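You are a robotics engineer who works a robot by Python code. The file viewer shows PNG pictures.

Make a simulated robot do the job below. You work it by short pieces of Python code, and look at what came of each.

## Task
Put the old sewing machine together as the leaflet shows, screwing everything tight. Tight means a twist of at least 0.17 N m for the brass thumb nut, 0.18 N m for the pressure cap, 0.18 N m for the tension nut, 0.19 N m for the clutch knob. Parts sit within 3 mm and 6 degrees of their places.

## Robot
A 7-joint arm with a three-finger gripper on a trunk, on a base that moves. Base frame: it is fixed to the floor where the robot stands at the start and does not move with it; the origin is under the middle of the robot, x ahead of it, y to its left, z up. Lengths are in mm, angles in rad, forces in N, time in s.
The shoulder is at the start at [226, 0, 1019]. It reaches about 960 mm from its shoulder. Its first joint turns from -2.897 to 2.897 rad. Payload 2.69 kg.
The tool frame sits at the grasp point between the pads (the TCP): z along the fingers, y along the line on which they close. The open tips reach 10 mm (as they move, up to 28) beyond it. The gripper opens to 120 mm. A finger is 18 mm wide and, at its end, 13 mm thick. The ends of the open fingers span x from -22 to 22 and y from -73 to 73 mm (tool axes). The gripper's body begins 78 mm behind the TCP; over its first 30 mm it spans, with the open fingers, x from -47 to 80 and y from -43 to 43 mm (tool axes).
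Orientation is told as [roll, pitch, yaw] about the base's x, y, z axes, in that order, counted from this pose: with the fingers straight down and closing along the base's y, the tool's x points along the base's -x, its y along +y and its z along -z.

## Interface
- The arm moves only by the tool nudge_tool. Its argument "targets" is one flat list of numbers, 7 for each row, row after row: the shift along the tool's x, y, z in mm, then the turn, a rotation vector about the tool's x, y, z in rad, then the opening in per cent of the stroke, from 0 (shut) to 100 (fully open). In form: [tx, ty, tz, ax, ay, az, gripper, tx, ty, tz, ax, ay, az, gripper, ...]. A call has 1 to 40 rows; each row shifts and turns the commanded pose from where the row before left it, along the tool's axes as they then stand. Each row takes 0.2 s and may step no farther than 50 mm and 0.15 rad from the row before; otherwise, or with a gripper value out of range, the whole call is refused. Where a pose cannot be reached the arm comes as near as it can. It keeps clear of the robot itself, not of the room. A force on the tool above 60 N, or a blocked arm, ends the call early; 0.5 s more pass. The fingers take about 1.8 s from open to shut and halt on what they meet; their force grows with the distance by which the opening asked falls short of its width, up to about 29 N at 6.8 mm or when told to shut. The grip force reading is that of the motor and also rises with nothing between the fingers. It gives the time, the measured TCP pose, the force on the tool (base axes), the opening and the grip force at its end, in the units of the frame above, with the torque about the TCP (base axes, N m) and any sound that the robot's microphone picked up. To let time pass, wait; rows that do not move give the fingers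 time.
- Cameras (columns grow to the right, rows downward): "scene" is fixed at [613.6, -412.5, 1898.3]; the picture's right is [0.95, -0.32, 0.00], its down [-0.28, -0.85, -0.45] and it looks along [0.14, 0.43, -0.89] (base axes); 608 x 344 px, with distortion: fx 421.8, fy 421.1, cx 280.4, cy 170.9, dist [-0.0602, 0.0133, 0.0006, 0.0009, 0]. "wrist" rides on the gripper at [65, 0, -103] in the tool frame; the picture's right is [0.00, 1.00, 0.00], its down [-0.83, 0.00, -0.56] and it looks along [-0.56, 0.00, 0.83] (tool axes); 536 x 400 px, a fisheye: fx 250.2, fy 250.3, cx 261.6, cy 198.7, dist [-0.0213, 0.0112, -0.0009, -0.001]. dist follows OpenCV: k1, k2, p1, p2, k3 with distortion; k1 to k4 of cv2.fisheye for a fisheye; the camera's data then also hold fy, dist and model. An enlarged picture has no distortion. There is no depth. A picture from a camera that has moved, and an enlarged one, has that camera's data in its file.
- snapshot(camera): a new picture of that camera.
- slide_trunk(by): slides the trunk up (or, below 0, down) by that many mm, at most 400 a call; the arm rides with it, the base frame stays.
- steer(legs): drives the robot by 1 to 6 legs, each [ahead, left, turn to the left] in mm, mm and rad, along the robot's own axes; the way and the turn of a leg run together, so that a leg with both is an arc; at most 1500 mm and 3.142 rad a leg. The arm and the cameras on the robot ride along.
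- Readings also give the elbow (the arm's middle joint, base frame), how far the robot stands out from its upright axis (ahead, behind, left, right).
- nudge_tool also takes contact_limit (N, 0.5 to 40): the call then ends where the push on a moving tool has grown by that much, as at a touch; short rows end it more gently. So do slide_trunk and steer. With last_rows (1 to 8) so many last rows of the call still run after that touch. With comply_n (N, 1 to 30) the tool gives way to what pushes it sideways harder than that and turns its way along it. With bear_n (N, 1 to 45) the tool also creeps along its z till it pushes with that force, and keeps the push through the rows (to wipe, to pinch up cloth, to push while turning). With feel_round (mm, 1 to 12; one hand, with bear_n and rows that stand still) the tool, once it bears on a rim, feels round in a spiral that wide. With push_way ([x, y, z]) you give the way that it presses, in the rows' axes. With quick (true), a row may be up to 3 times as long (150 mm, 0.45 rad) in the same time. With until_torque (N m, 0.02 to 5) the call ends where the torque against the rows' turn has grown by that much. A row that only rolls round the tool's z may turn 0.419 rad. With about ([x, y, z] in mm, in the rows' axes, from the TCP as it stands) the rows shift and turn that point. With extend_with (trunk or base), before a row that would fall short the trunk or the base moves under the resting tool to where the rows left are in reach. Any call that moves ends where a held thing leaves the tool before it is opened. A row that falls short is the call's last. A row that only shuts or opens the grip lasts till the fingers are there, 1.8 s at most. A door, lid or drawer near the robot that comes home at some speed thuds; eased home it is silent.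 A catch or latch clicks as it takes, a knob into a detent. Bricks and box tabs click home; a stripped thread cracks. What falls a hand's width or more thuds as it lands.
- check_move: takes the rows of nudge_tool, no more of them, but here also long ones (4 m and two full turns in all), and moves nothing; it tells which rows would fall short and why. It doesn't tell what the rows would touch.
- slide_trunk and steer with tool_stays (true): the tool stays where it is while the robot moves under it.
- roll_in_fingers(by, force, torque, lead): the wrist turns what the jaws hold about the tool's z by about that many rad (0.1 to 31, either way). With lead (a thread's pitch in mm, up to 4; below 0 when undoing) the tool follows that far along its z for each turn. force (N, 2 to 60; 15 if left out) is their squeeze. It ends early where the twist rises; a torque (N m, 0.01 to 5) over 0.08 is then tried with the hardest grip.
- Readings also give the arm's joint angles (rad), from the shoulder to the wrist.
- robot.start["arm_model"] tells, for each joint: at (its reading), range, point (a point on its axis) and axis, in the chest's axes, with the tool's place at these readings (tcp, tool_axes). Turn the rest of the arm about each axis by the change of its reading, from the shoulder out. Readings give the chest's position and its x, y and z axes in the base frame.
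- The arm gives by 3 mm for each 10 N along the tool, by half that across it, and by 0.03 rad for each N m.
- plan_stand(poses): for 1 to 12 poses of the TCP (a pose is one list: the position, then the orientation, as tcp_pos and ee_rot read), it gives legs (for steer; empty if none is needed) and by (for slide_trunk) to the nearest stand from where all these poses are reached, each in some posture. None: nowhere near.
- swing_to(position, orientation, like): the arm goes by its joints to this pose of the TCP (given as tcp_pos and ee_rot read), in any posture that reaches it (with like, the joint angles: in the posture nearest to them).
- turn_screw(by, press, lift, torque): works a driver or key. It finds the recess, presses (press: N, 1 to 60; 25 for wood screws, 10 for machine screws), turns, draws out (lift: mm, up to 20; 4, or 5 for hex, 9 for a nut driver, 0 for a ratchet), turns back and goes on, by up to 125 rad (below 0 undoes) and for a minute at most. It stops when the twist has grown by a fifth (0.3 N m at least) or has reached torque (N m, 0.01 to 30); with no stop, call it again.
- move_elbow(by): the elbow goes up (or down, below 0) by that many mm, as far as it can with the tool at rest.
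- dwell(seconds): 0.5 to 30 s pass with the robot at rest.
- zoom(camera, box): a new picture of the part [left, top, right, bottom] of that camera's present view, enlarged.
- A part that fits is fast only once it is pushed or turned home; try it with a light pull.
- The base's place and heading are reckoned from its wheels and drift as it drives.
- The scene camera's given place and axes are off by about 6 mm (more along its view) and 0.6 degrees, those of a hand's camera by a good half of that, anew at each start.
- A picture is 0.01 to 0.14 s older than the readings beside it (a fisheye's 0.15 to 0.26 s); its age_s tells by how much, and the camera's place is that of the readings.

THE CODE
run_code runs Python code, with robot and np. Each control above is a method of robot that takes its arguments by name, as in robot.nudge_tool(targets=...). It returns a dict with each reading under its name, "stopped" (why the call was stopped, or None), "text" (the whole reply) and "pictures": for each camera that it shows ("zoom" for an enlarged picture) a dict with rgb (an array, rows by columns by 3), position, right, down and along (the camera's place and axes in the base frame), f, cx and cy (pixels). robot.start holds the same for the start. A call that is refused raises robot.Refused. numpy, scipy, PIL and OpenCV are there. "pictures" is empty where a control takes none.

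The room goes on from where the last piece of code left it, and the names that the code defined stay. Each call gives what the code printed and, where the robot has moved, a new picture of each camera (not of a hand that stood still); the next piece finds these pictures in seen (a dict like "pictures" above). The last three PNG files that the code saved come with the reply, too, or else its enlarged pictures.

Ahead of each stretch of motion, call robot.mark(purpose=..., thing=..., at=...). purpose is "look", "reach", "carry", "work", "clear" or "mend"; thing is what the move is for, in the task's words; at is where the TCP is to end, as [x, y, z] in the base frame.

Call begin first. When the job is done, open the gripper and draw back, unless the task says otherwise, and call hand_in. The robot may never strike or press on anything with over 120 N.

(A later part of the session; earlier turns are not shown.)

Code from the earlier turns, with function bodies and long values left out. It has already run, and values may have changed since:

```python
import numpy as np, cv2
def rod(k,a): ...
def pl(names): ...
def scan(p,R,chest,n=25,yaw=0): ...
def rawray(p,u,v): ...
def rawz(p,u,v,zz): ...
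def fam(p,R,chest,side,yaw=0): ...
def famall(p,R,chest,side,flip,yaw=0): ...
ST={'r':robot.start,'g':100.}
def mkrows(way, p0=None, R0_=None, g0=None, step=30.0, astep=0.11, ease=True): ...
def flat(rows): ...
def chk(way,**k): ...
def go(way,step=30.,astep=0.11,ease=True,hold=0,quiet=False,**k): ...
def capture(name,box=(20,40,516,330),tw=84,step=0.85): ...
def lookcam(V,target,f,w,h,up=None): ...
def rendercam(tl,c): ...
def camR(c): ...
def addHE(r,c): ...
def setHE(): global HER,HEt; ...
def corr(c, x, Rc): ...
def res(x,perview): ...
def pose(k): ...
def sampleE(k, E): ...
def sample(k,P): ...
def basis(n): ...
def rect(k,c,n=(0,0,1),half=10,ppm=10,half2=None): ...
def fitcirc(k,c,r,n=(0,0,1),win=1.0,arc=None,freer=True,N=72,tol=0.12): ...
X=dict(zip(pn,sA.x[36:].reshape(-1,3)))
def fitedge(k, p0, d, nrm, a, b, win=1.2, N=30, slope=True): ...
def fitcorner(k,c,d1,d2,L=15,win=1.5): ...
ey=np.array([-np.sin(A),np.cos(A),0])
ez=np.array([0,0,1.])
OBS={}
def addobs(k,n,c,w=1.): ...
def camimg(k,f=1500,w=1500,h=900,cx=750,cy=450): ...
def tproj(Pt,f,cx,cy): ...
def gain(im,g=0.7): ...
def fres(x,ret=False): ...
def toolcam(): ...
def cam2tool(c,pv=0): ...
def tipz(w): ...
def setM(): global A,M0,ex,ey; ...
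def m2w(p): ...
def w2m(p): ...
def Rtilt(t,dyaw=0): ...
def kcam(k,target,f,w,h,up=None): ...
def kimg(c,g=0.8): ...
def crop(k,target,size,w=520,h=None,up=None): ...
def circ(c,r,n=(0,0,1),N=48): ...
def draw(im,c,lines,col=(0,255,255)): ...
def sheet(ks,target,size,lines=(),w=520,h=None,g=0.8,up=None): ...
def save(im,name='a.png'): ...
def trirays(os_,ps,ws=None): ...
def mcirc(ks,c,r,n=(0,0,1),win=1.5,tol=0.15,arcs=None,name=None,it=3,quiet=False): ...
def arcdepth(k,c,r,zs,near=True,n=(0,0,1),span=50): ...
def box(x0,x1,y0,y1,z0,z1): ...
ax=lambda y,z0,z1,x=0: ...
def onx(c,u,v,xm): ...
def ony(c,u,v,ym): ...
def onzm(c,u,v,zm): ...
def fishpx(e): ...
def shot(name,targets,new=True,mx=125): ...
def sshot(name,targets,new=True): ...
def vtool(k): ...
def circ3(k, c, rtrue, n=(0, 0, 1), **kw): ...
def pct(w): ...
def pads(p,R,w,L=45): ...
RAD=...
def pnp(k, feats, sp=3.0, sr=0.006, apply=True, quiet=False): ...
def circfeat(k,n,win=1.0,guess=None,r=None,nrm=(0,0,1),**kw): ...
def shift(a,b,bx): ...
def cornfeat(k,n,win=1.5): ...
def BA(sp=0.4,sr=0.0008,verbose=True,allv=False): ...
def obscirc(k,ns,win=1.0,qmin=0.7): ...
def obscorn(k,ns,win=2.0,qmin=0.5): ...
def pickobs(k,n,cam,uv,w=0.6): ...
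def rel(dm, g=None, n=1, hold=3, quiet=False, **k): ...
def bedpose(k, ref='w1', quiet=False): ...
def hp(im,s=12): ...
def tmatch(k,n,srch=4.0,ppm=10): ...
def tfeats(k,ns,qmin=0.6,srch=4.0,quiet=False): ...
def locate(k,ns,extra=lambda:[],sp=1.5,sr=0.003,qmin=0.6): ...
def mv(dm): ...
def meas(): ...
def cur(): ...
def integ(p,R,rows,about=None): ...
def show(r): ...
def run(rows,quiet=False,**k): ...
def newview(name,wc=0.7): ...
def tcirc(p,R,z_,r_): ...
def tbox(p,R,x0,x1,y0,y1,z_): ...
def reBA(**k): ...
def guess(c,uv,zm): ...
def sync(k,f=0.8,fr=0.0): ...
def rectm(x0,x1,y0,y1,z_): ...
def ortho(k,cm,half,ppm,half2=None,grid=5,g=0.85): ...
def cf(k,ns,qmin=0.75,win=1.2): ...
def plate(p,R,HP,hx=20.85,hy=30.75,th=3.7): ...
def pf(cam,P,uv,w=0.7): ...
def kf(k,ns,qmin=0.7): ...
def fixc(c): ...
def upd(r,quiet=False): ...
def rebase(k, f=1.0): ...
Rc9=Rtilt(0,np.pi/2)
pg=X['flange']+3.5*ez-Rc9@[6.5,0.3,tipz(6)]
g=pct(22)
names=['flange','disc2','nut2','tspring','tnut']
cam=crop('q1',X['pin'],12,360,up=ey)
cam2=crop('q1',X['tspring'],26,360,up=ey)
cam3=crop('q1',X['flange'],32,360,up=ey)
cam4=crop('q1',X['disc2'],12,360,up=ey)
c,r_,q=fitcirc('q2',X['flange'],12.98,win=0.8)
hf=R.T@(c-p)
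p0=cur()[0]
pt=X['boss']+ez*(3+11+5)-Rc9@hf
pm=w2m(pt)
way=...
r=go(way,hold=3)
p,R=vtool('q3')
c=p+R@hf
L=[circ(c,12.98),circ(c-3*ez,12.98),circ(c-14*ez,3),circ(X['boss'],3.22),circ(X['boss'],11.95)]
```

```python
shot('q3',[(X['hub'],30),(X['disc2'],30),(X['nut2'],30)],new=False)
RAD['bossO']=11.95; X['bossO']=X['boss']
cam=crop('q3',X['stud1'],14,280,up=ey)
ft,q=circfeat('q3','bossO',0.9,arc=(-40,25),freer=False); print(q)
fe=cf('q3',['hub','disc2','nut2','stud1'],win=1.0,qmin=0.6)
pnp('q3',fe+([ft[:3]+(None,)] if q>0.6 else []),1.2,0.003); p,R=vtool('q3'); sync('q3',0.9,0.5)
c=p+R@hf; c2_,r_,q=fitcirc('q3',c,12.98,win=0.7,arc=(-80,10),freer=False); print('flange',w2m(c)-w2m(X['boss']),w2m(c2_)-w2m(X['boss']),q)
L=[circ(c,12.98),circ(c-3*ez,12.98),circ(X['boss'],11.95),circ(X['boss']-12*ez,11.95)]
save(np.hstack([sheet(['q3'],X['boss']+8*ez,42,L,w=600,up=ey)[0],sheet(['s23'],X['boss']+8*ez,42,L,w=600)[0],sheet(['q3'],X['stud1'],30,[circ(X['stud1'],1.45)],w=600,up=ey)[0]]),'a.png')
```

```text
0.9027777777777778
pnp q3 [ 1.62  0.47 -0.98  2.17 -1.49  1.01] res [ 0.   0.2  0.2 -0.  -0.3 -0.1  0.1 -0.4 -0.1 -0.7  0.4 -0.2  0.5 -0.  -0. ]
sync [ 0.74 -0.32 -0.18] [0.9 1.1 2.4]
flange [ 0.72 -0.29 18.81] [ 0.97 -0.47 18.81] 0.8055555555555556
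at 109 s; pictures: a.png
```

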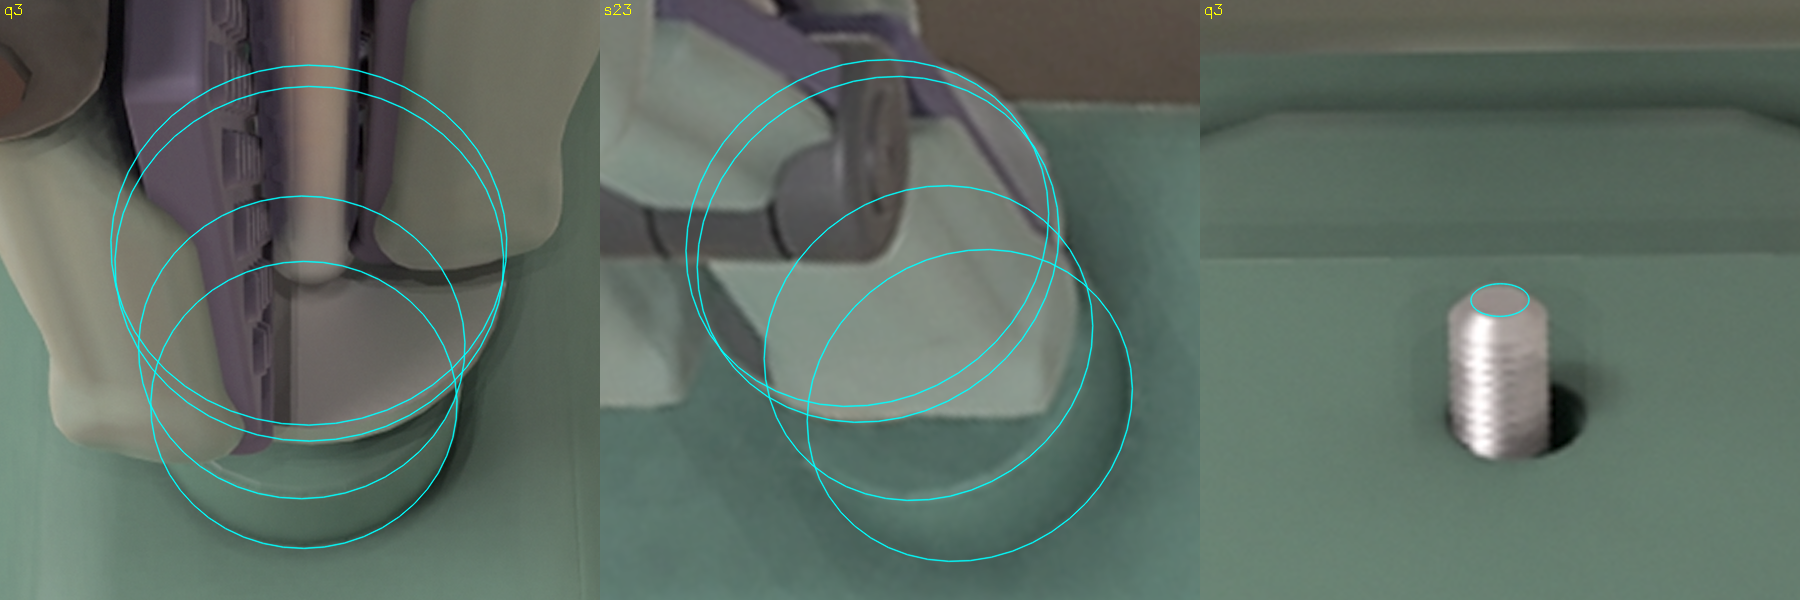

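```python
R=cur()[1]; z0=w2m(cur()[0])[2]
r=run([[*(R.T@mv([-0.85,0.6,-2.5])),0,0,0,0]]+[[0,0,2.5,0,0,0,0]]*6,contact_limit=4); print('went down',z0-w2m(cur()[0])[2])
shot('q4',[(X['boss']+ez*5,55)]); sshot('s24',[X['boss']])
save(np.hstack([sheet(['q4'],X['boss']+3*ez,45,[],w=500,up=ey)[0],sheet(['s24'],X['boss']+3*ez,45,[],w=500)[0]]),'b.png')
```

```text
t 110.7 cmd m [   0.5 -111.9  234.5] read-cmd [0. 0. 0.] [0. 0. 0.] F [0.5, -0.1, -1.7] T [0.04, 0.01, -0.01] w 5.9 gf 27.6 stop stopped in row 6: the force on the tool changed by as much as was asked; the commanded pose now lies on the row's line, as far along as the tool got
  q [-0.387, 2.002, 1.491, 1.025, 1.232, 1.859, 0.77] elbow [643.2, 91.9, 1177.8] chest z 1024.5
  | stopped in row 6: the force on the tool changed by as much as was asked; the commanded pose now lies on the row's line, as far along as the tool got
went down 10.574442897061772
at 111 s; pictures: scene, wrist, b.png
```

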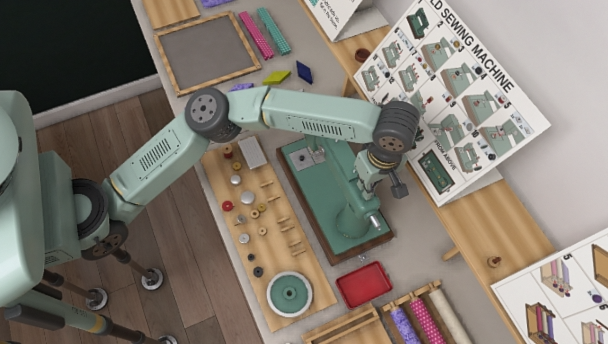

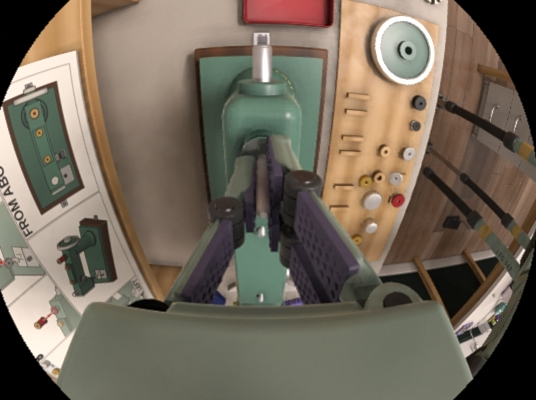

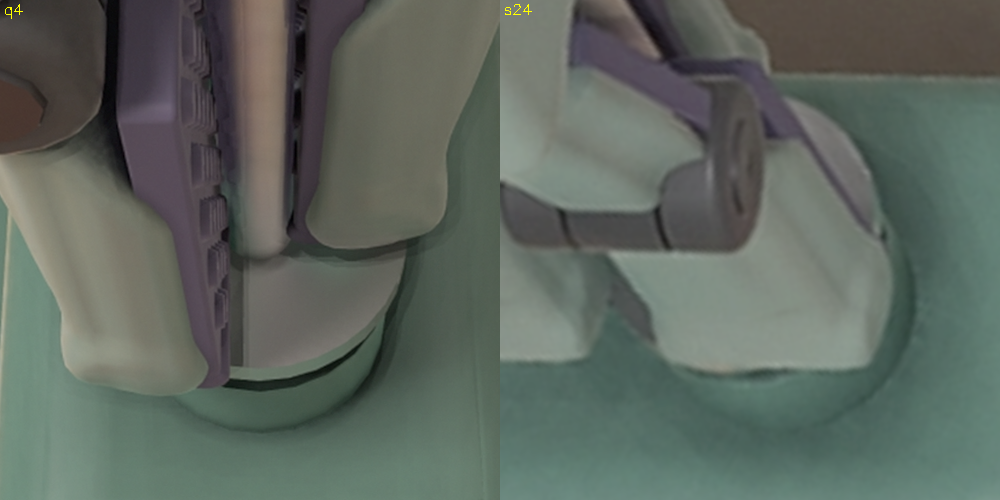

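```python
robot.mark(purpose='work',thing='spool pin',at=(cur()[0]-5.2*ez).round().tolist()); z0=w2m(cur()[0])[2]
r=run([[0,0,0,0,0,0,0]]*6,bear_n=16); print('went down',z0-w2m(cur()[0])[2])
shot('q5',[(X['boss']+ez*5,55),(X['stud1'],25),(X['stud2'],25),(X['hub'],30)]); sshot('s25',[X['boss']])
pnp('q5',cf('q5',['hub','stud1','stud2'],win=1.0,qmin=0.6),1.2,0.003); p,R=vtool('q5'); print('flange bottom above boss',w2m(p+R@hf)-w2m(X['boss'])-[0,0,3])
L=[circ(X['boss']+3*ez,12.98),circ(X['boss'],12.98),circ(X['boss']-12*ez,11.95)]
save(np.hstack([sheet(['q5'],X['boss']+3*ez,45,L,w=600,up=ey)[0],sheet(['s25'],X['boss']+3*ez,45,L,w=600)[0]]),'a.png')
```

```text
t 112.1 cmd m [   0.4 -111.6  228.9] read-cmd [0. 0. 0.] [0. 0. 0.] F [2.4, 0.7, 13.1] T [-0.03, -0.07, -0.01] w 5.9 gf 27.6 stop None
  q [-0.401, 1.993, 1.489, 1.054, 1.237, 1.838, 0.757] elbow [643.1, 96.1, 1177.3] chest z 1023.7
  | mean force: [1.73, 0.46, 8.87]
  | heard: snap
went down 5.571373337955038
pnp q5 [ 0. -0.  0.  0.  0.  0.] res [ 5.6  3.4 -1.8  7.9  3.1 -0.6]
flange bottom above boss [ 0.84  0.07 -0.3 ]
at 112 s; pictures: scene, wrist, a.png
```

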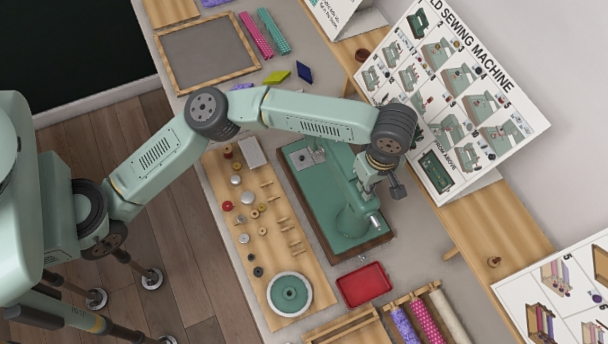

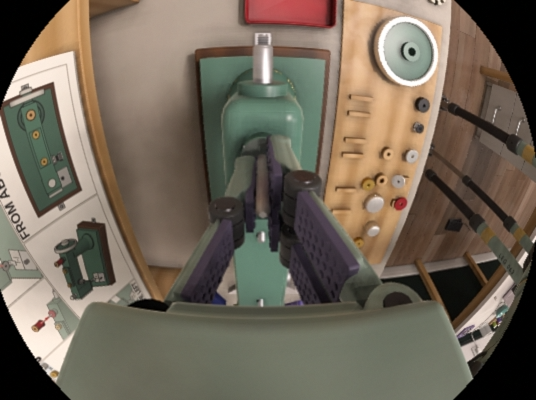

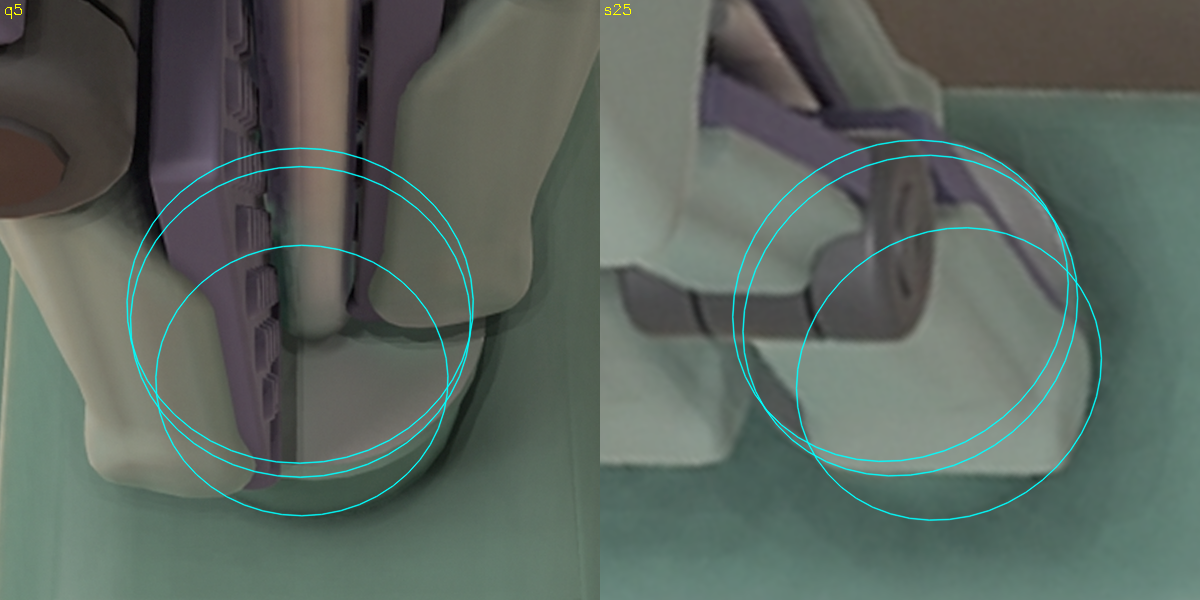

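```python
z0=w2m(meas()[0])[2]
r=run([[0,0,0,0,0,0,0]]*5,bear_n=3.5,push_way=[0,0,-1]); print('went up',w2m(cur()[0])[2]-z0)
```

```text
t 113.3 cmd m [   0.2 -111.8  230.4] read-cmd [0. 0. 0.] [0. 0. 0.] F [1.7, -1.2, -3.8] T [-0.02, -0.07, 0.02] w 5.9 gf 28.0 stop None
  q [-0.396, 1.997, 1.489, 1.044, 1.234, 1.848, 0.761] elbow [647.8, 95.3, 1177.9] chest z 1024.3
  | mean force: [0.41, -0.34, -2.51]
went up 1.4748286025605921
at 113 s; pictures: scene, wrist
```

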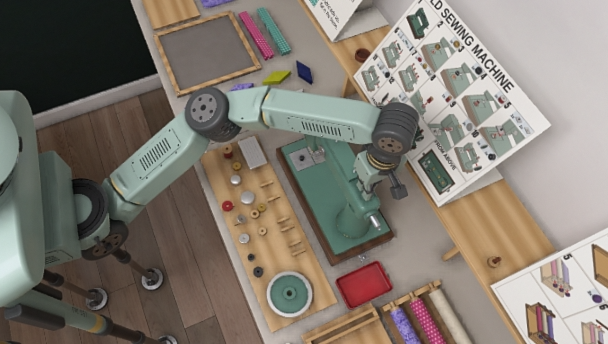

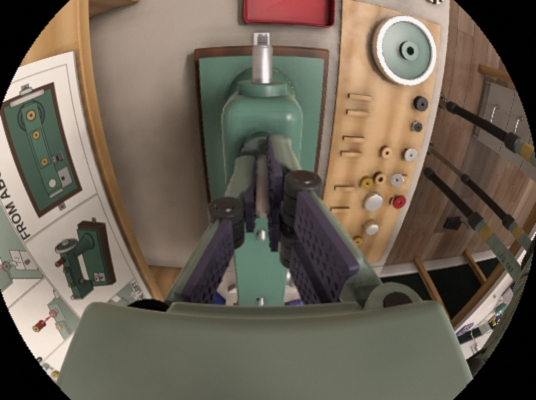

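```python
kc2,kr2=mcirc(['v2','v3','p1','n1'],m2w([-227,84.3,-41]),18.5,win=1.2,tol=0.2,name='knob')
cc2,cr2=mcirc(['v2','v3','p1','b1'],m2w([-239,148,-35]),13.6,win=1.2,tol=0.2,name='cap')
print(w2m(X['nut1']),w2m(X['nut2']),w2m(X['spool']))
def fingers2d(c,yaw,w,off=0):
    R=Rtilt(0,yaw); out=[]
    for x0,x1,sg in ((-9.5,9.5,-1),(3.5,22.5,1),(-22.5,-3.5,1)):
        out.append(np.array(c)+np.array([[x0,sg*w/2+off,0],[x1,sg*w/2+off,0],[x1,sg*(w/2+13.3)+off,0],[x0,sg*(w/2+13.3)+off,0],[x0,sg*w/2+off,0]])@R.T)
    return out
def odraw(im,cm,half,ppm,h2,lines,col=(0,255,255)):
    for L in lines:
        m=w2m(np.array(L)); uv=np.stack([(cm[1]+half-m[:,1])*ppm,(cm[0]+h2-m[:,0])*ppm],1); cv2.polylines(im,[np.round(uv*16).astype(np.int32)],False,col,1,cv2.LINE_AA,4)
    return im
cm=[-215,105,-44.5]; im=ortho('t1',cm,150,5.5,90)
odraw(im,cm,150,5.5,90,fingers2d(X['nut2'],np.radians(233),30,1.2)+fingers2d(X['nut1'],np.radians(233),32)+fingers2d(X['cap'],np.radians(270),38)+fingers2d(X['felt'],np.radians(0),40))
save(im,'b.png')
```

```text
knob m [-227.18   84.96  -42.12] r 18.94 [('v2', np.float64(18.94), np.float64(0.96), np.float64(0.03)), ('v3', np.float64(19.0), np.float64(0.92), np.float64(0.05)), ('p1', np.float64(18.94), np.float64(0.96), np.float64(0.06)), ('n1', np.float64(18.85), np.float64(0.9), np.float64(0.13))]
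cap m [-239.26  147.97  -34.11] r 13.83 [('v2', np.float64(13.83), np.float64(1.0), np.float64(0.02)), ('v3', np.float64(13.85), np.float64(1.0), np.float64(0.03)), ('p1', np.float64(13.82), np.float64(0.99), np.float64(0.09)), ('b1', np.float64(13.81), np.float64(0.94), np.float64(0.13))]
[-218.76  192.93  -44.06] [-201.53   41.17  -44.01] [-227.93  242.63  -15.13]
at 113 s; pictures: b.png
```

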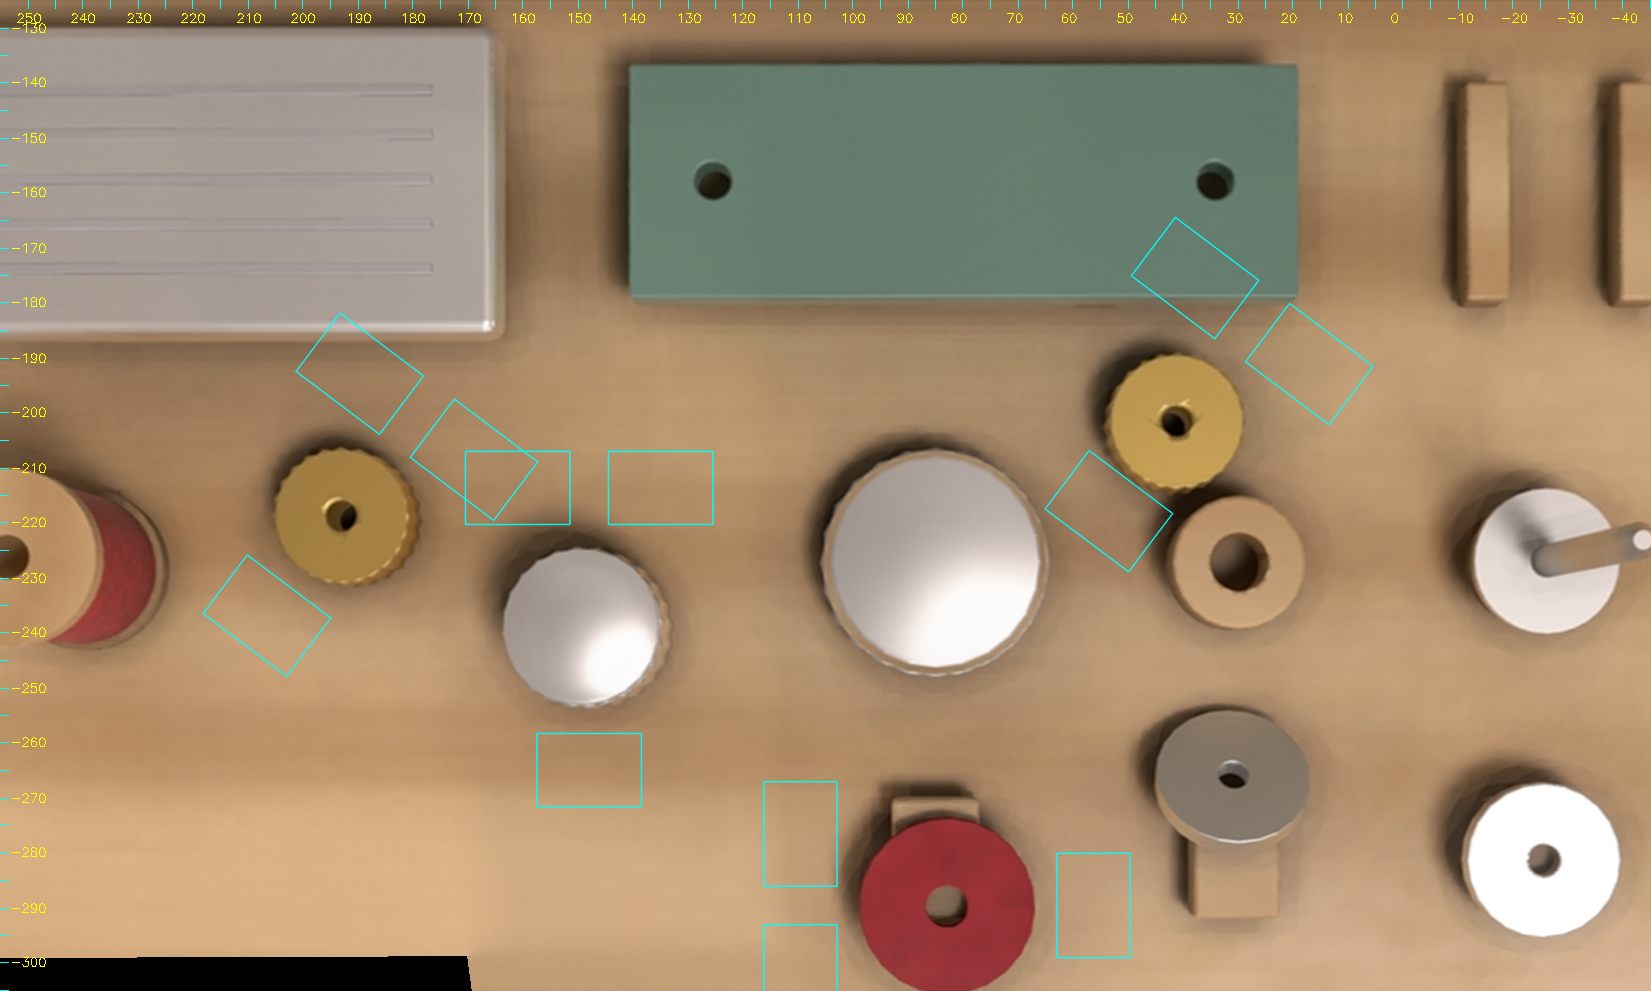

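```python
robot.mark(purpose='clear',thing='spool pin',at=(cur()[0]+62*ez).round().tolist())
r=run([[0,0,0,0,0,0,pct(20)]],quiet=True); ST['cmd']=(m2w([-0.3,-111.6,231]),cur()[1]); p0=cur()[0]
Rn2=Rtilt(0,np.radians(233)); pg=X['nut2']-6.3*ez-Rn2@[0,-0.7,tipz(25)]; pm=w2m(pg); print(pm); g=pct(30.5)
robot.mark(purpose='reach',thing='brass thumb nut',at=pg.round().tolist())
way=[(p0+ez*60,Rc9,None,24),(m2w([-130,-60,275]),Rtilt(0,np.radians(128)),g,34),(m2w([-192,20,130]),Rtilt(0,np.radians(190)),g,36),(pg+ez*40,Rtilt(0,np.radians(228)),g,30),(pg+ez*12,Rn2,g,14)]
chk(way,astep=0.145); r=go(way,astep=0.14,hold=3)
shot('u1',[(X['nut2'],60),(X['disc2'],35),(X['tspring'],30),(X['tnut'],40),(X['disc1'],45),(X['hub'],30),(X['felt'],30)]); sshot('s26',[X['boss']+20*ez])
names=['nut2','disc2','tspring','tnut','hub','felt']
pnp('u1',cf('u1',names,win=2.3,qmin=0.5),2,0.005,quiet=True); pnp('u1',cf('u1',names),2,0.005); sync('u1',0.9,0.5); p,R=vtool('u1'); print(R.T@(X['nut2']-6.3*ez-p))
save(np.hstack([sheet(['u1'],X['nut2'],70,[circ(X['nut2'],12.8),circ(X['nut2'],2.83)]+pads(p,R,r['gripper_width']),w=600,up=-R[:,0])[0],sheet(['s26'],X['boss']+20*ez,70,[circ(X['boss']+3*ez,13),circ(X['boss']+57.8*ez,1.45)],w=600)[0]]),'a.png')
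```

```text
[-200.97   40.75  -22.5 ]
every row is in reach
t 119.4 cmd m [-201.    40.7  -10.5] read-cmd [-2.3  2.5  1.5] [ 1.  5. -5.] F [-0.2, -0.5, -0.4] T [0.0, 0.02, 0.0] w 30.9 gf 0.1 stop None
  q [-1.178, 1.843, 1.644, 2.215, 1.389, 1.356, -2.019] elbow [495.8, 305.6, 1116.2] chest z 1022.0
  | mean force: [0.06, -0.03, -0.17]
pnp u1 [ 1.55 -0.33  0.58  0.26  1.98  0.16] res [ 0.  0. -0.  0. -0.  0.]
sync [-0.9   1.38  0.78] [ 0.5  3.8 -3.9]
[-0.49  1.   40.59]
at 119 s; pictures: scene, wrist, a.png
```

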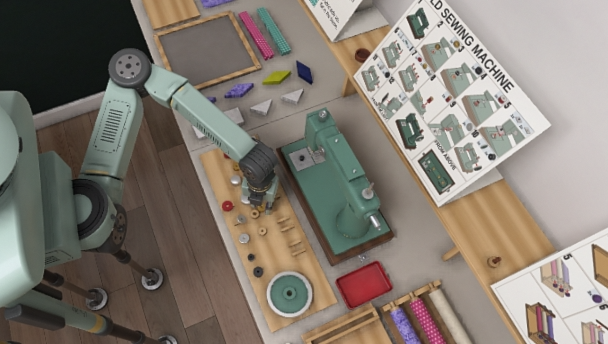

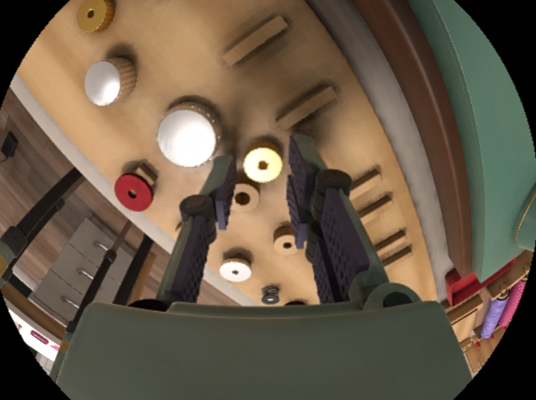

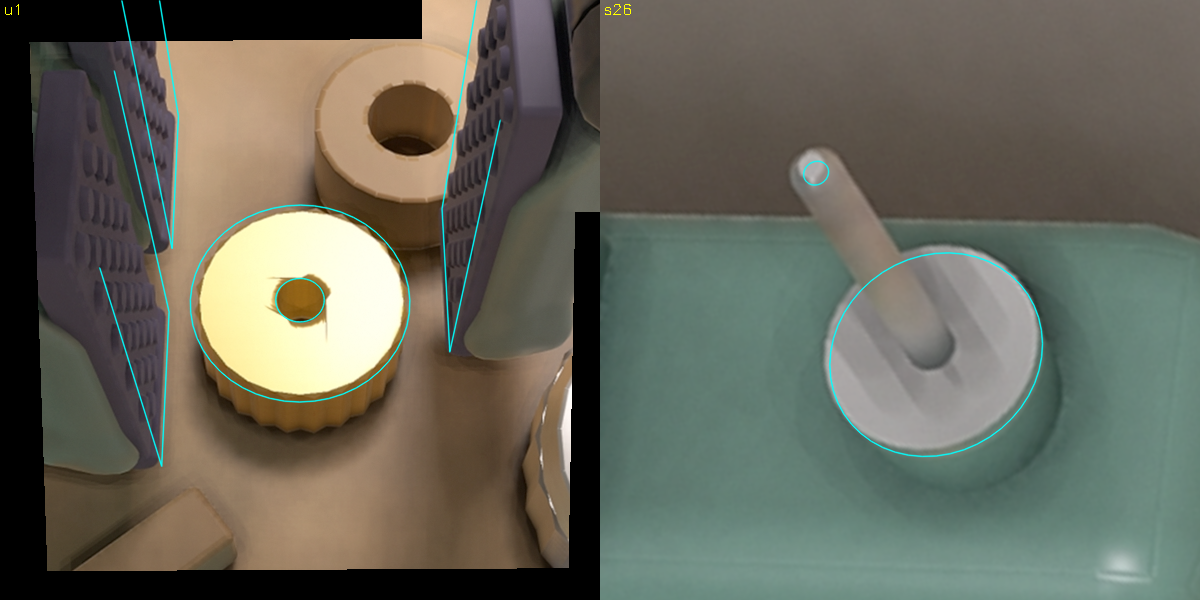

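```python
for k,arc in (('s26',None),('s25',(-100,-10))):
    c,r_,q=fitcirc(k,X['boss']+3.5*ez,12.98,win=1.0,arc=arc,freer=arc is None,tol=0.15); o=pose(k)[0]; d=c-o
    t=((X['boss']-o)[:2]@d[:2])/(d[:2]@d[:2]); print(k,r_,q,w2m(o+t*d)-w2m(X['boss']))
print('thickness',arcdepth('c1',X['flange'],12.98,(-5,-1.5)),arcdepth('v3',X['flange'],12.98,(-5,-1.5)))
L=[circ(X['boss']+3*ez,12.98)]
save(np.hstack([sheet([k],X['boss']+2*ez,40,L if k!='s' else [circ(X['boss'],11.95)],w=600)[0] for k in ('s','s25','s26')]),'b.png')
```

```text
s26 13.0153632985256 0.9583333333333334 [-0.    0.    5.25]
s25 12.980046816358398 0.7916666666666666 [ 0.03 -0.04  2.66]
thickness [(-3.0, 17.3), (-4.1, 0.6), (-4.8, 0.5)] [(-3.05, 10.8), (-2.35, 1.2), (-3.75, 1.0)]
at 119 s; pictures: b.png
```

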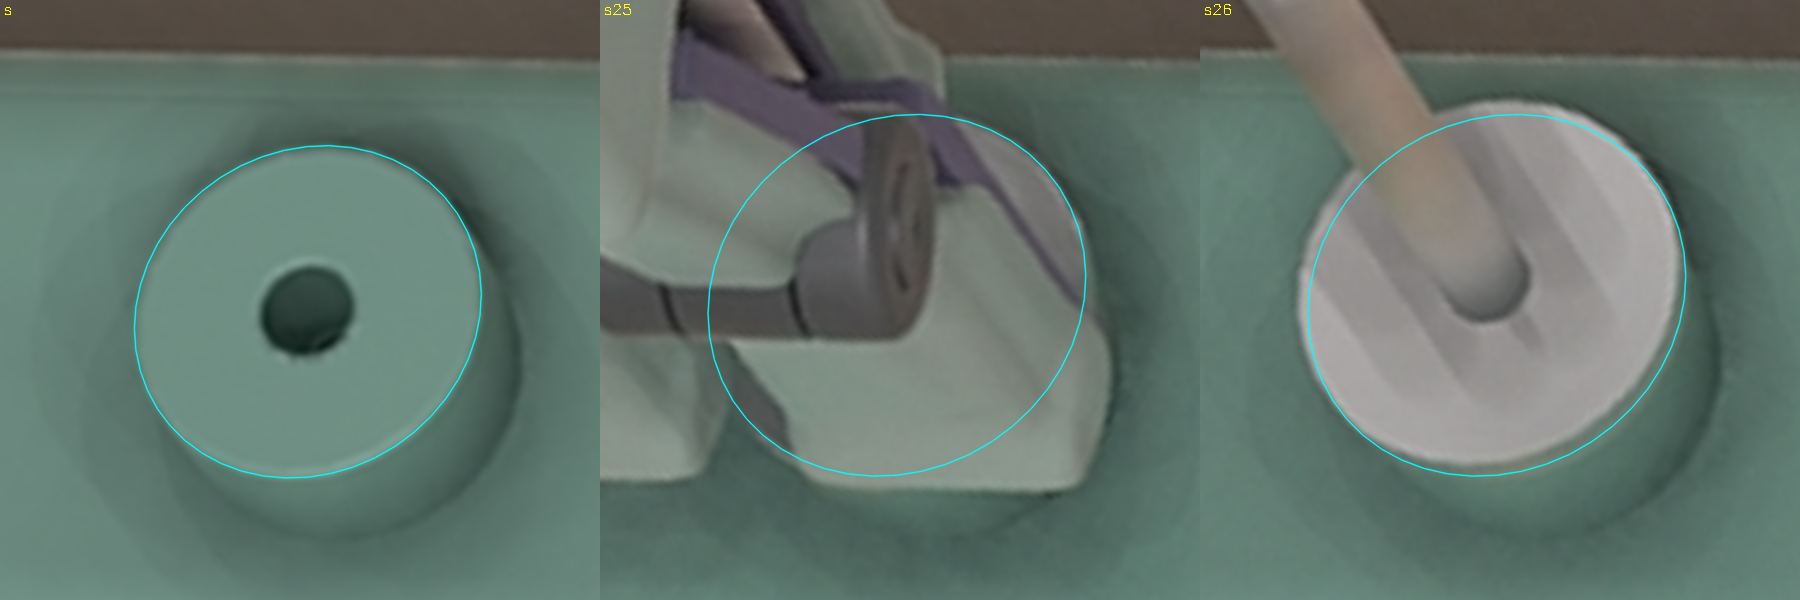

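```python
p,R=vtool('u1'); d=R.T@(X['nut2']-6.3*ez-p)-[0,-0.6,tipz(25)]; g=ST['g']; print(d)
r=run([[d[0],d[1],d[2]*0.3,0,0,0,g],[0,0,d[2]*0.4,0,0,0,g],[0,0,d[2]*0.3,0,0,0,g],[0,0,0,0,0,0,g]],quiet=False)
assert abs(r['force'][2])<3
r=run([[0,0,0,0,0,0,0]]*3)
shot('u2',[(X['nut2'],50),(X['disc2'],35),(X['felt'],30)]); pnp('u2',cf('u2',['disc2','felt']),0.8,0.002); p,R=vtool('u2')
c,r_,q=fitcirc('u2',X['nut2'],2.83,win=1.5); hn=R.T@(c-p); print(hn,r_,q)
save(sheet(['u2'],c,50,[circ(c,12.6),circ(c,2.83)]+pads(p,R,r['gripper_width']),w=600,up=-R[:,0])[0],'a.png')
```

```text
[-0.49  1.6  12.77]
t 120.3 cmd m [-200.8   40.6  -22.6] read-cmd [-1.3 -0.3  1. ] [ 2.  5. -5.] F [-0.1, 0.6, -0.1] T [-0.01, 0.01, -0.01] w 30.9 gf 0.1 stop None
  q [-1.166, 1.829, 1.676, 2.213, 1.419, 1.34, -2.028] elbow [500.4, 306.3, 1109.2] chest z 1022.0
t 121.5 cmd m [-200.8   40.6  -22.6] read-cmd [-1.2 -0.2  1.2] [ 1.  4. -6.] F [-0.2, -1.6, -0.1] T [0.0, -0.03, -0.05] w 24.2 gf 28.8 stop None
  q [-1.166, 1.829, 1.676, 2.213, 1.417, 1.34, -2.026] elbow [500.4, 306.3, 1109.2] chest z 1022.0
  | mean force: [0.1, -0.4, 0.0]
pnp u2 [ 0.84 -1.3   0.13  0.91  0.99  0.5 ] res [ 0.1  0.1 -0.   0.  -0.2  0. ]
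[-0.87  0.88 21.78] 3.4876049407809675 0.6111111111111112
at 122 s; pictures: scene, wrist, a.png
```

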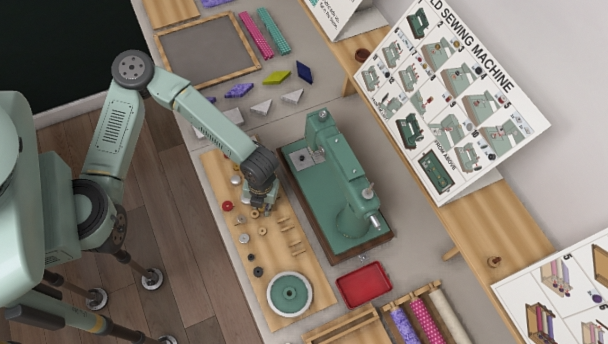

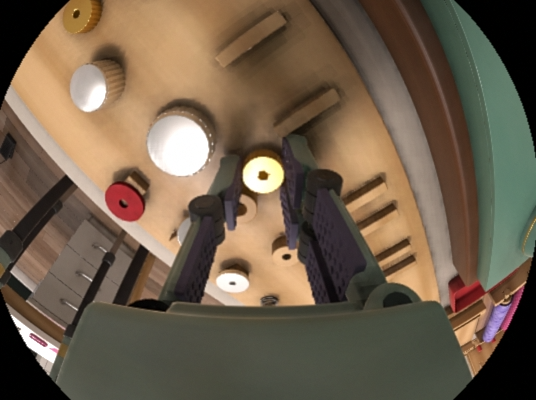

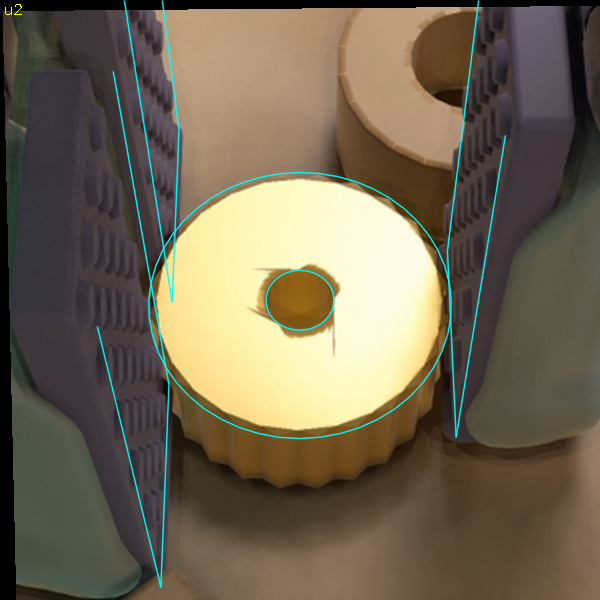

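```python
print([(k,np.round(fitcirc(k,X['nut2'],12.0,win=0.5,tol=0.1,arc=a)[1:],2)) for k,a in (('u1',None),('t1',None),('s',None),('cv1',None),('n1',None))])
rt=fitcirc('u1',X['nut2'],12.0,win=0.5,tol=0.1)[1]
c,q=circ3('u2',c,rt,win=0.5,tol=0.1); hn=R.T@(c-p); print(hn,q,w2m(c)); sync('u2',0.7,0.5)
ptop=X['boss']+ez*(5.25+54.8); tipf=np.array([13,12.1+6.0,27.8])
pt=ptop+ez*8-Rn2@tipf; pm=w2m(pt); print(pm); p0=cur()[0]
robot.mark(purpose='mend',thing='spool pin',at=(pt-10*ez).round().tolist())
way=[(p0+ez*16,Rn2,None,10),(m2w([-190,15,140]),Rn2,None,38),(m2w([-130,-50,290]),Rn2,None,38),(m2w([pm[0]-20,pm[1]+8,pm[2]+6]),Rn2,None,32),(pt,Rn2,None,12)]
chk(way); r=go(way,hold=3)
shot('u3',[(ptop,45),(X['boss'],45),(X['stud2'],30),(X['stud1'],30),(X['hub'],30),(X['tnut'],30)]); sshot('s27',[X['boss']+40*ez]); p,R=vtool('u3')
L=[circ(ptop,1.45),circ(X['boss']+5.25*ez,13),circ(p+R@tipf,1.0)]+pads(p,R,24.2)
save(np.hstack([sheet(['u3'],ptop,80,L,w=650,up=-R[:,0])[0],sheet(['s27'],ptop,80,L,w=650)[0]]),'b.png')
```

```text
[('u1', array([11.84,  1.  ])), ('t1', array([11.94,  0.82])), ('s', array([12.19,  0.75])), ('cv1', array([11.86,  0.94])), ('n1', array([11.99,  0.64]))]
[-0.92  0.95 21.8 ] 1.0 [-200.53   39.48  -44.04]
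sync [0.2  0.1  0.34] [ 1.6  2.7 -5.6]
[ -23.07 -117.28  292.19]
every row is in reach
t 125.6 cmd m [ -23.1 -117.3  292.2] read-cmd [-0.3  1.9  0.5] [-1. -2.  2.] F [-0.2, 0.4, 0.1] T [-0.02, 0.03, 0.02] w 24.2 gf 29.0 stop None
  q [-0.374, 2.091, 1.461, 0.983, 1.176, 1.93, -1.733] elbow [631.6, 80.3, 1206.1] chest z 1023.8
  | mean force: [0.08, -0.5, -0.61]
at 126 s; pictures: scene, wrist, b.png
```

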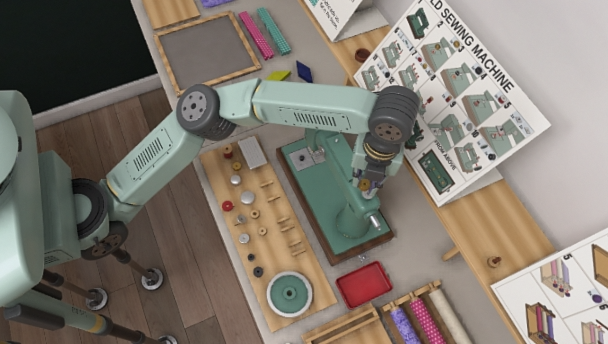

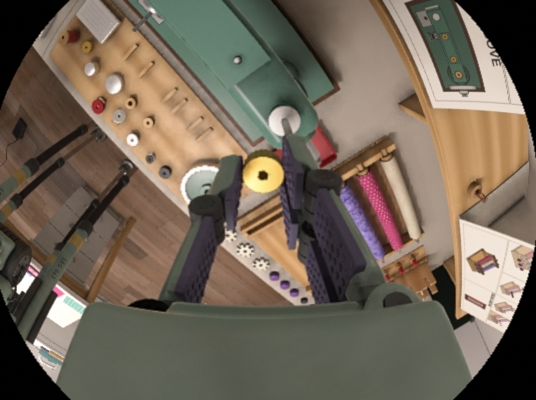

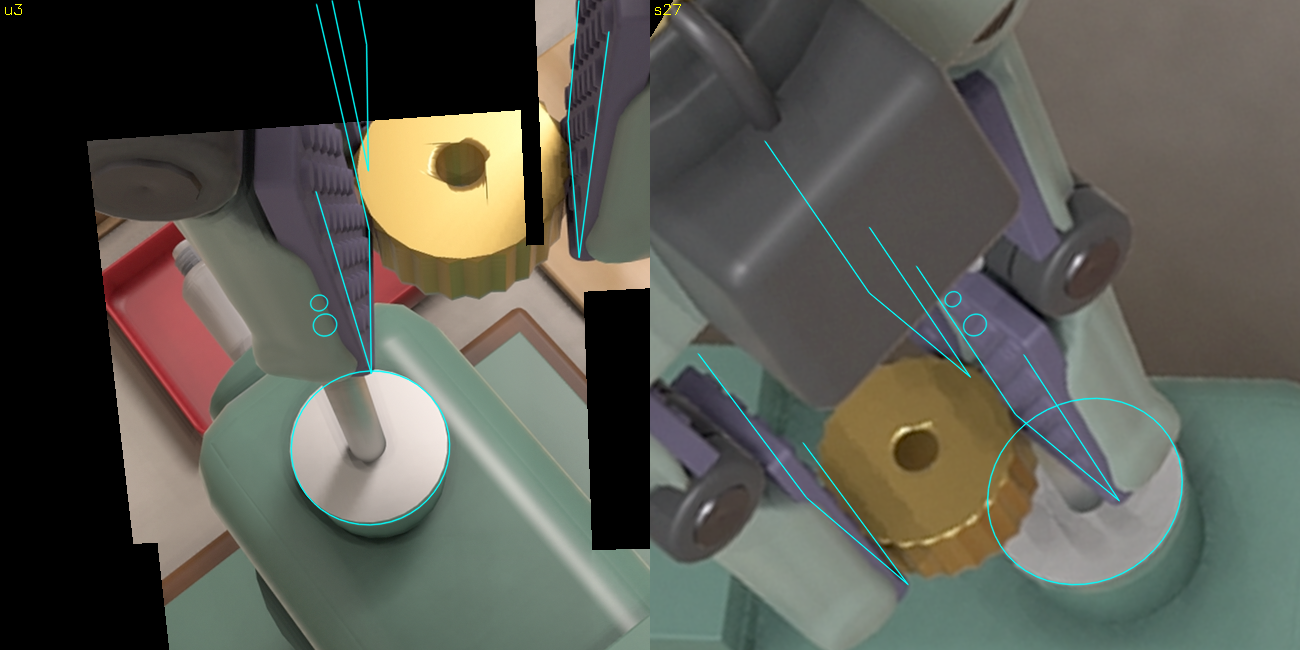

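```python
z0=w2m(cur()[0])[2]
r=run([[0,0,4,0,0,0,0]]+[[0,0,2,0,0,0,0]]*6,contact_limit=16); print('down',z0-w2m(cur()[0])[2])
sshot('s28',[X['boss']+20*ez]); shot('u4',[(X['boss'],45),(X['stud2'],30),(X['stud1'],30),(X['hub'],30),(X['tnut'],30),(X['felt'],30),(X['disc2'],30)])
def flangeh(k,arc=None):
    c,r_,q=fitcirc(k,X['boss']+4*ez,12.98,win=1.0,arc=arc,freer=False,tol=0.15); o=pose(k)[0]; d=c-o
    t=((X['boss']-o)[:2]@d[:2])/(d[:2]@d[:2]); print(k,q,w2m(o+t*d)-w2m(X['boss']))
flangeh('s28',(0,130))
save(sheet(['s27','s28'],X['boss']+2*ez,40,[circ(X['boss']+3*ez,12.98)],w=500)[0],'a.png')
```

```text
t 127.3 cmd m [ -23.1 -117.3  276.2] read-cmd [-2.4  2.1  8. ] [ -2. -19.   2.] F [1.1, 1.1, 12.8] T [0.02, -0.35, 0.02] w 24.2 gf 28.8 stop None
  q [-0.398, 2.08, 1.457, 1.037, 1.18, 1.897, -1.756] elbow [629.9, 89.1, 1205.8] chest z 1024.2
down 16.0
s28 0.9444444444444444 [ 0.01 -0.01  3.01]
at 127 s; pictures: scene, wrist, a.png
```

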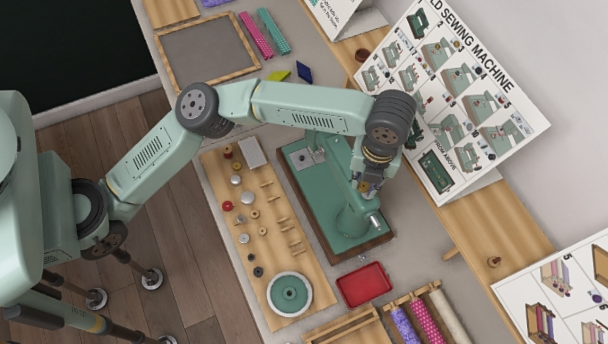

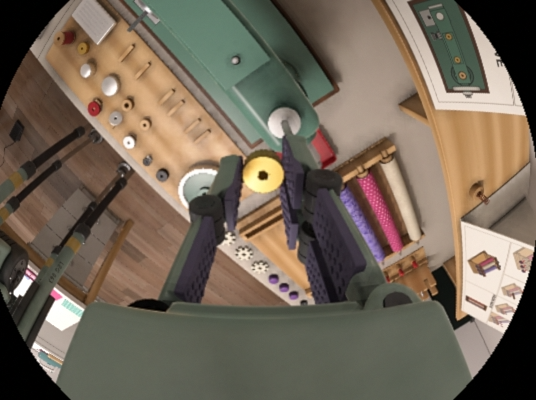

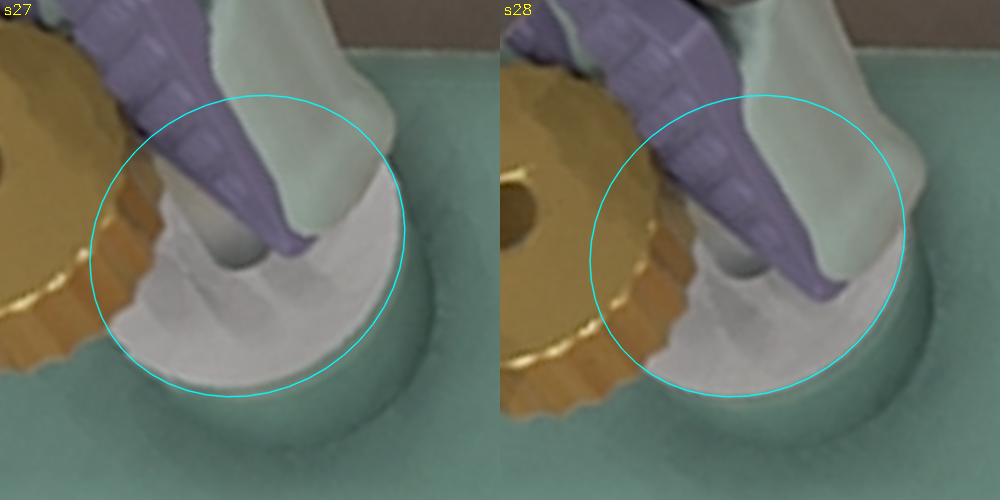

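```python
hb=hn+[0,0,10.0]; pt=X['stud2']+3.5*ez-Rn2@hb; pm=w2m(pt); p0=cur()[0]
robot.mark(purpose='carry',thing='brass thumb nut',at=(pt-8*ez).round().tolist())
way=[(p0+ez*17,Rn2,None,12),(m2w([pm[0]-3,pm[1]-5,286]),Rn2,None,24),(pt+ez*8,Rn2,None,22),(pt,Rn2,None,7)]
r=go(way,hold=3)
X['pinF']=X['boss']+3*ez; RAD['pinF']=12.98; X['pinT']=X['boss']+57.8*ez; RAD['pinT']=1.5
shot('u5',[(X['stud2']+3*ez,55),(X['pinF'],40),(X['pinT'],20),(X['stud1'],30),(X['hub'],30),(X['tnut'],30),(X['felt'],30)]); sshot('s29',[X['stud2']])
names=['pinF','stud1','hub','tnut','felt','disc2']
pnp('u5',cf('u5',names,win=1.8,qmin=0.5),2,0.005,quiet=True); print([(n,round(circfeat('u5',n)[1],2)) for n in names]); pnp('u5',cf('u5',names,qmin=0.6),2,0.005); sync('u5',0.9,0.5); p,R=vtool('u5')
c,q=circ3('u5',p+R@hn,rt,win=0.5,tol=0.1); print(R.T@(c-p),q,'nut bottom - stud',w2m(c+R[:,2]*10)-w2m(X['stud2']))
L=[circ(c,rt),circ(c,2.83),circ(X['stud2'],1.45),circ(X['pinF'],12.98),circ(X['stud1'],1.45)]
save(np.hstack([sheet(['u5'],X['stud2']+10*ez-ey*15,130,L,w=800,h=650,up=-R[:,0])[0],sheet(['s29'],X['stud2']+8*ez,50,L,w=650)[0]]),'b.png')
```

```text
t 129.5 cmd m [ -0.8 -53.5 239.6] read-cmd [-2.   1.5  0.2] [-1. -3.  2.] F [0.5, 0.7, -0.7] T [-0.02, 0.0, 0.02] w 24.2 gf 28.9 stop None
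  q [-0.522, 2.023, 1.466, 1.084, 1.206, 1.861, -1.662] elbow [624.8, 127.3, 1177.7] chest z 1019.2
  | mean force: [0.12, 0.1, -0.25]
[('pinF', np.float64(0.49)), ('stud1', np.float64(1.0)), ('hub', np.float64(0.36)), ('tnut', np.float64(0.69)), ('felt', np.float64(0.92)), ('disc2', np.float64(0.99))]
pnp u5 [ 1.   -0.5   0.26 -0.05  1.08 -0.59] res [ 0.  -0.  -0.   0.1 -0.2  0.   0.1 -0.1  0.  -0.1  0.2 -0. ]
sync [-0.88  1.04 -0.32] [-1.1 -3.6  2.9]
[-0.94  0.98 21.96] 0.9305555555555556 nut bottom - stud [-0.75  0.96  3.02]
at 130 s; pictures: scene, wrist, b.png
```

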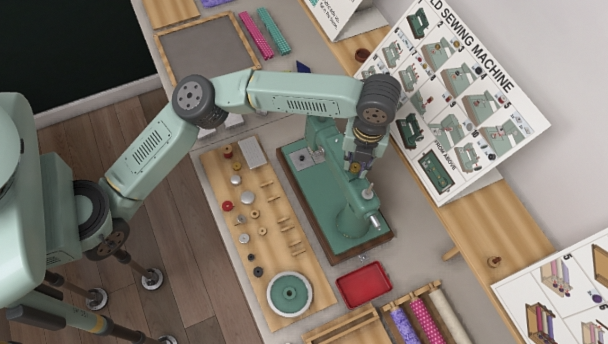

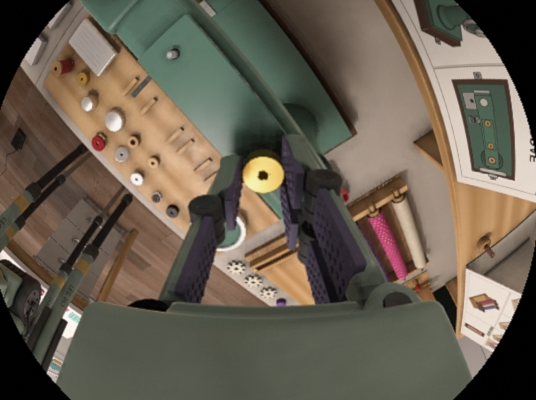

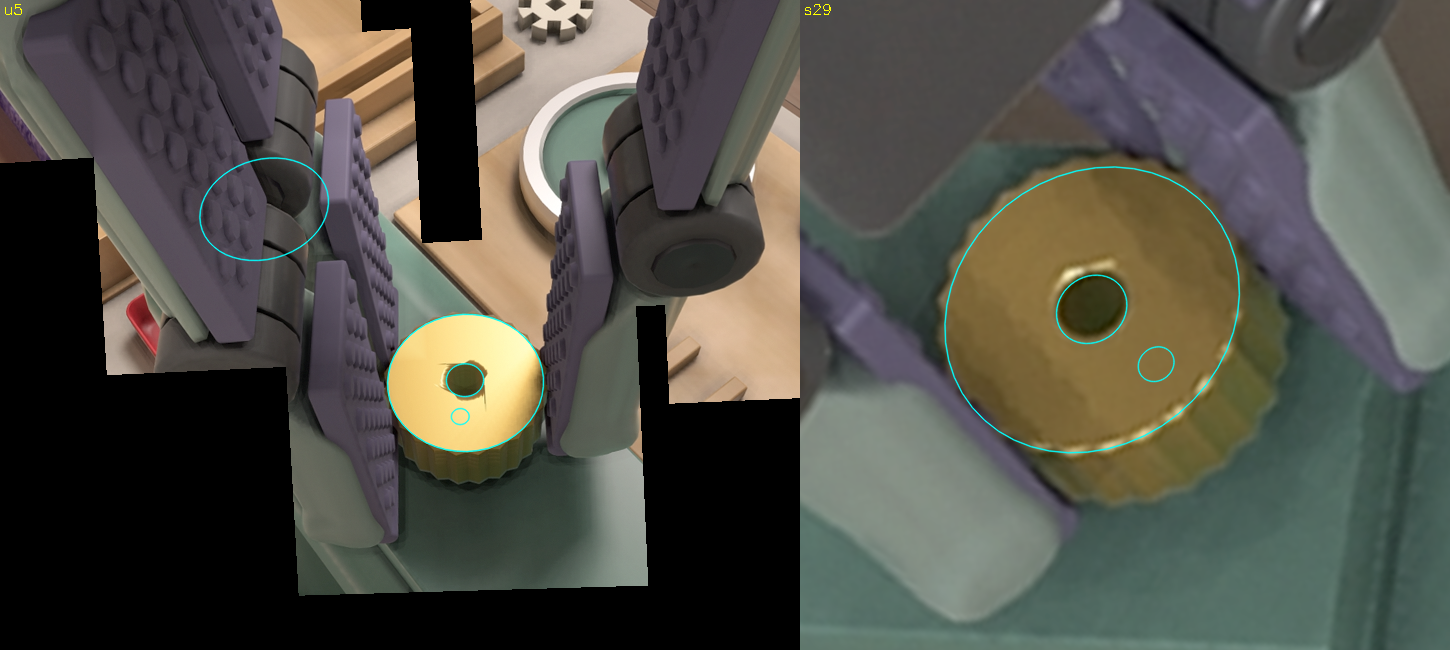

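```python
R=cur()[1]; z0=w2m(cur()[0])[2]
r=run([[*(R.T@mv([0.65,-0.95,-1.8])),0,0,0,0]]+[[0,0,1.5,0,0,0,0]]*7,contact_limit=3); print('down',z0-w2m(cur()[0])[2])
def nutpose(k,ks,names,rt,hn,stud):
    pnp(k,cf(k,names,win=1.8,qmin=0.5),2,0.005,quiet=True); pnp(k,cf(k,names,qmin=0.6),2,0.005,quiet=True); p,R=vtool(k)
    c,q=circ3(k,p+R@hn,rt,win=1.0,tol=0.1); print('in hand',R.T@(c-p),round(q,2),'top - stud',w2m(c)-w2m(stud),'TCP',w2m(p)); return c
shot('u6',[(X['stud2']+3*ez,55),(X['stud1'],30),(X['tnut'],30),(X['felt'],30)]); sshot('s30',[X['stud2']])
c=nutpose('u6','s30',names,rt,hn,X['stud2'])
save(np.hstack([sheet(['u6'],c,50,[circ(c,rt)],w=500,up=-R[:,0])[0],sheet(['s30'],c,50,[circ(c,rt),circ(c,2.83)],w=500)[0]]),'a.png')
```

```text
t 131.4 cmd m [ -1.7 -52.2 231.8] read-cmd [0. 0. 0.] [0. 0. 0.] F [0.2, 0.1, -0.7] T [0.05, -0.03, 0.03] w 24.2 gf 28.8 stop stopped in row 7: the force on the tool changed by as much as was asked; the commanded pose now lies on the row's line, as far along as the tool got
  q [-0.525, 2.014, 1.47, 1.098, 1.21, 1.848, -1.669] elbow [626.5, 131.6, 1174.9] chest z 1019.2
  | stopped in row 7: the force on the tool changed by as much as was asked; the commanded pose now lies on the row's line, as far along as the tool got
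down 7.4951033980801185
in hand [-0.77  1.01 21.92] 0.92 top - stud [-0.7   1.41  5.6 ] TCP [ -1.72 -52.18 231.82]
at 131 s; pictures: scene, wrist, a.png
```

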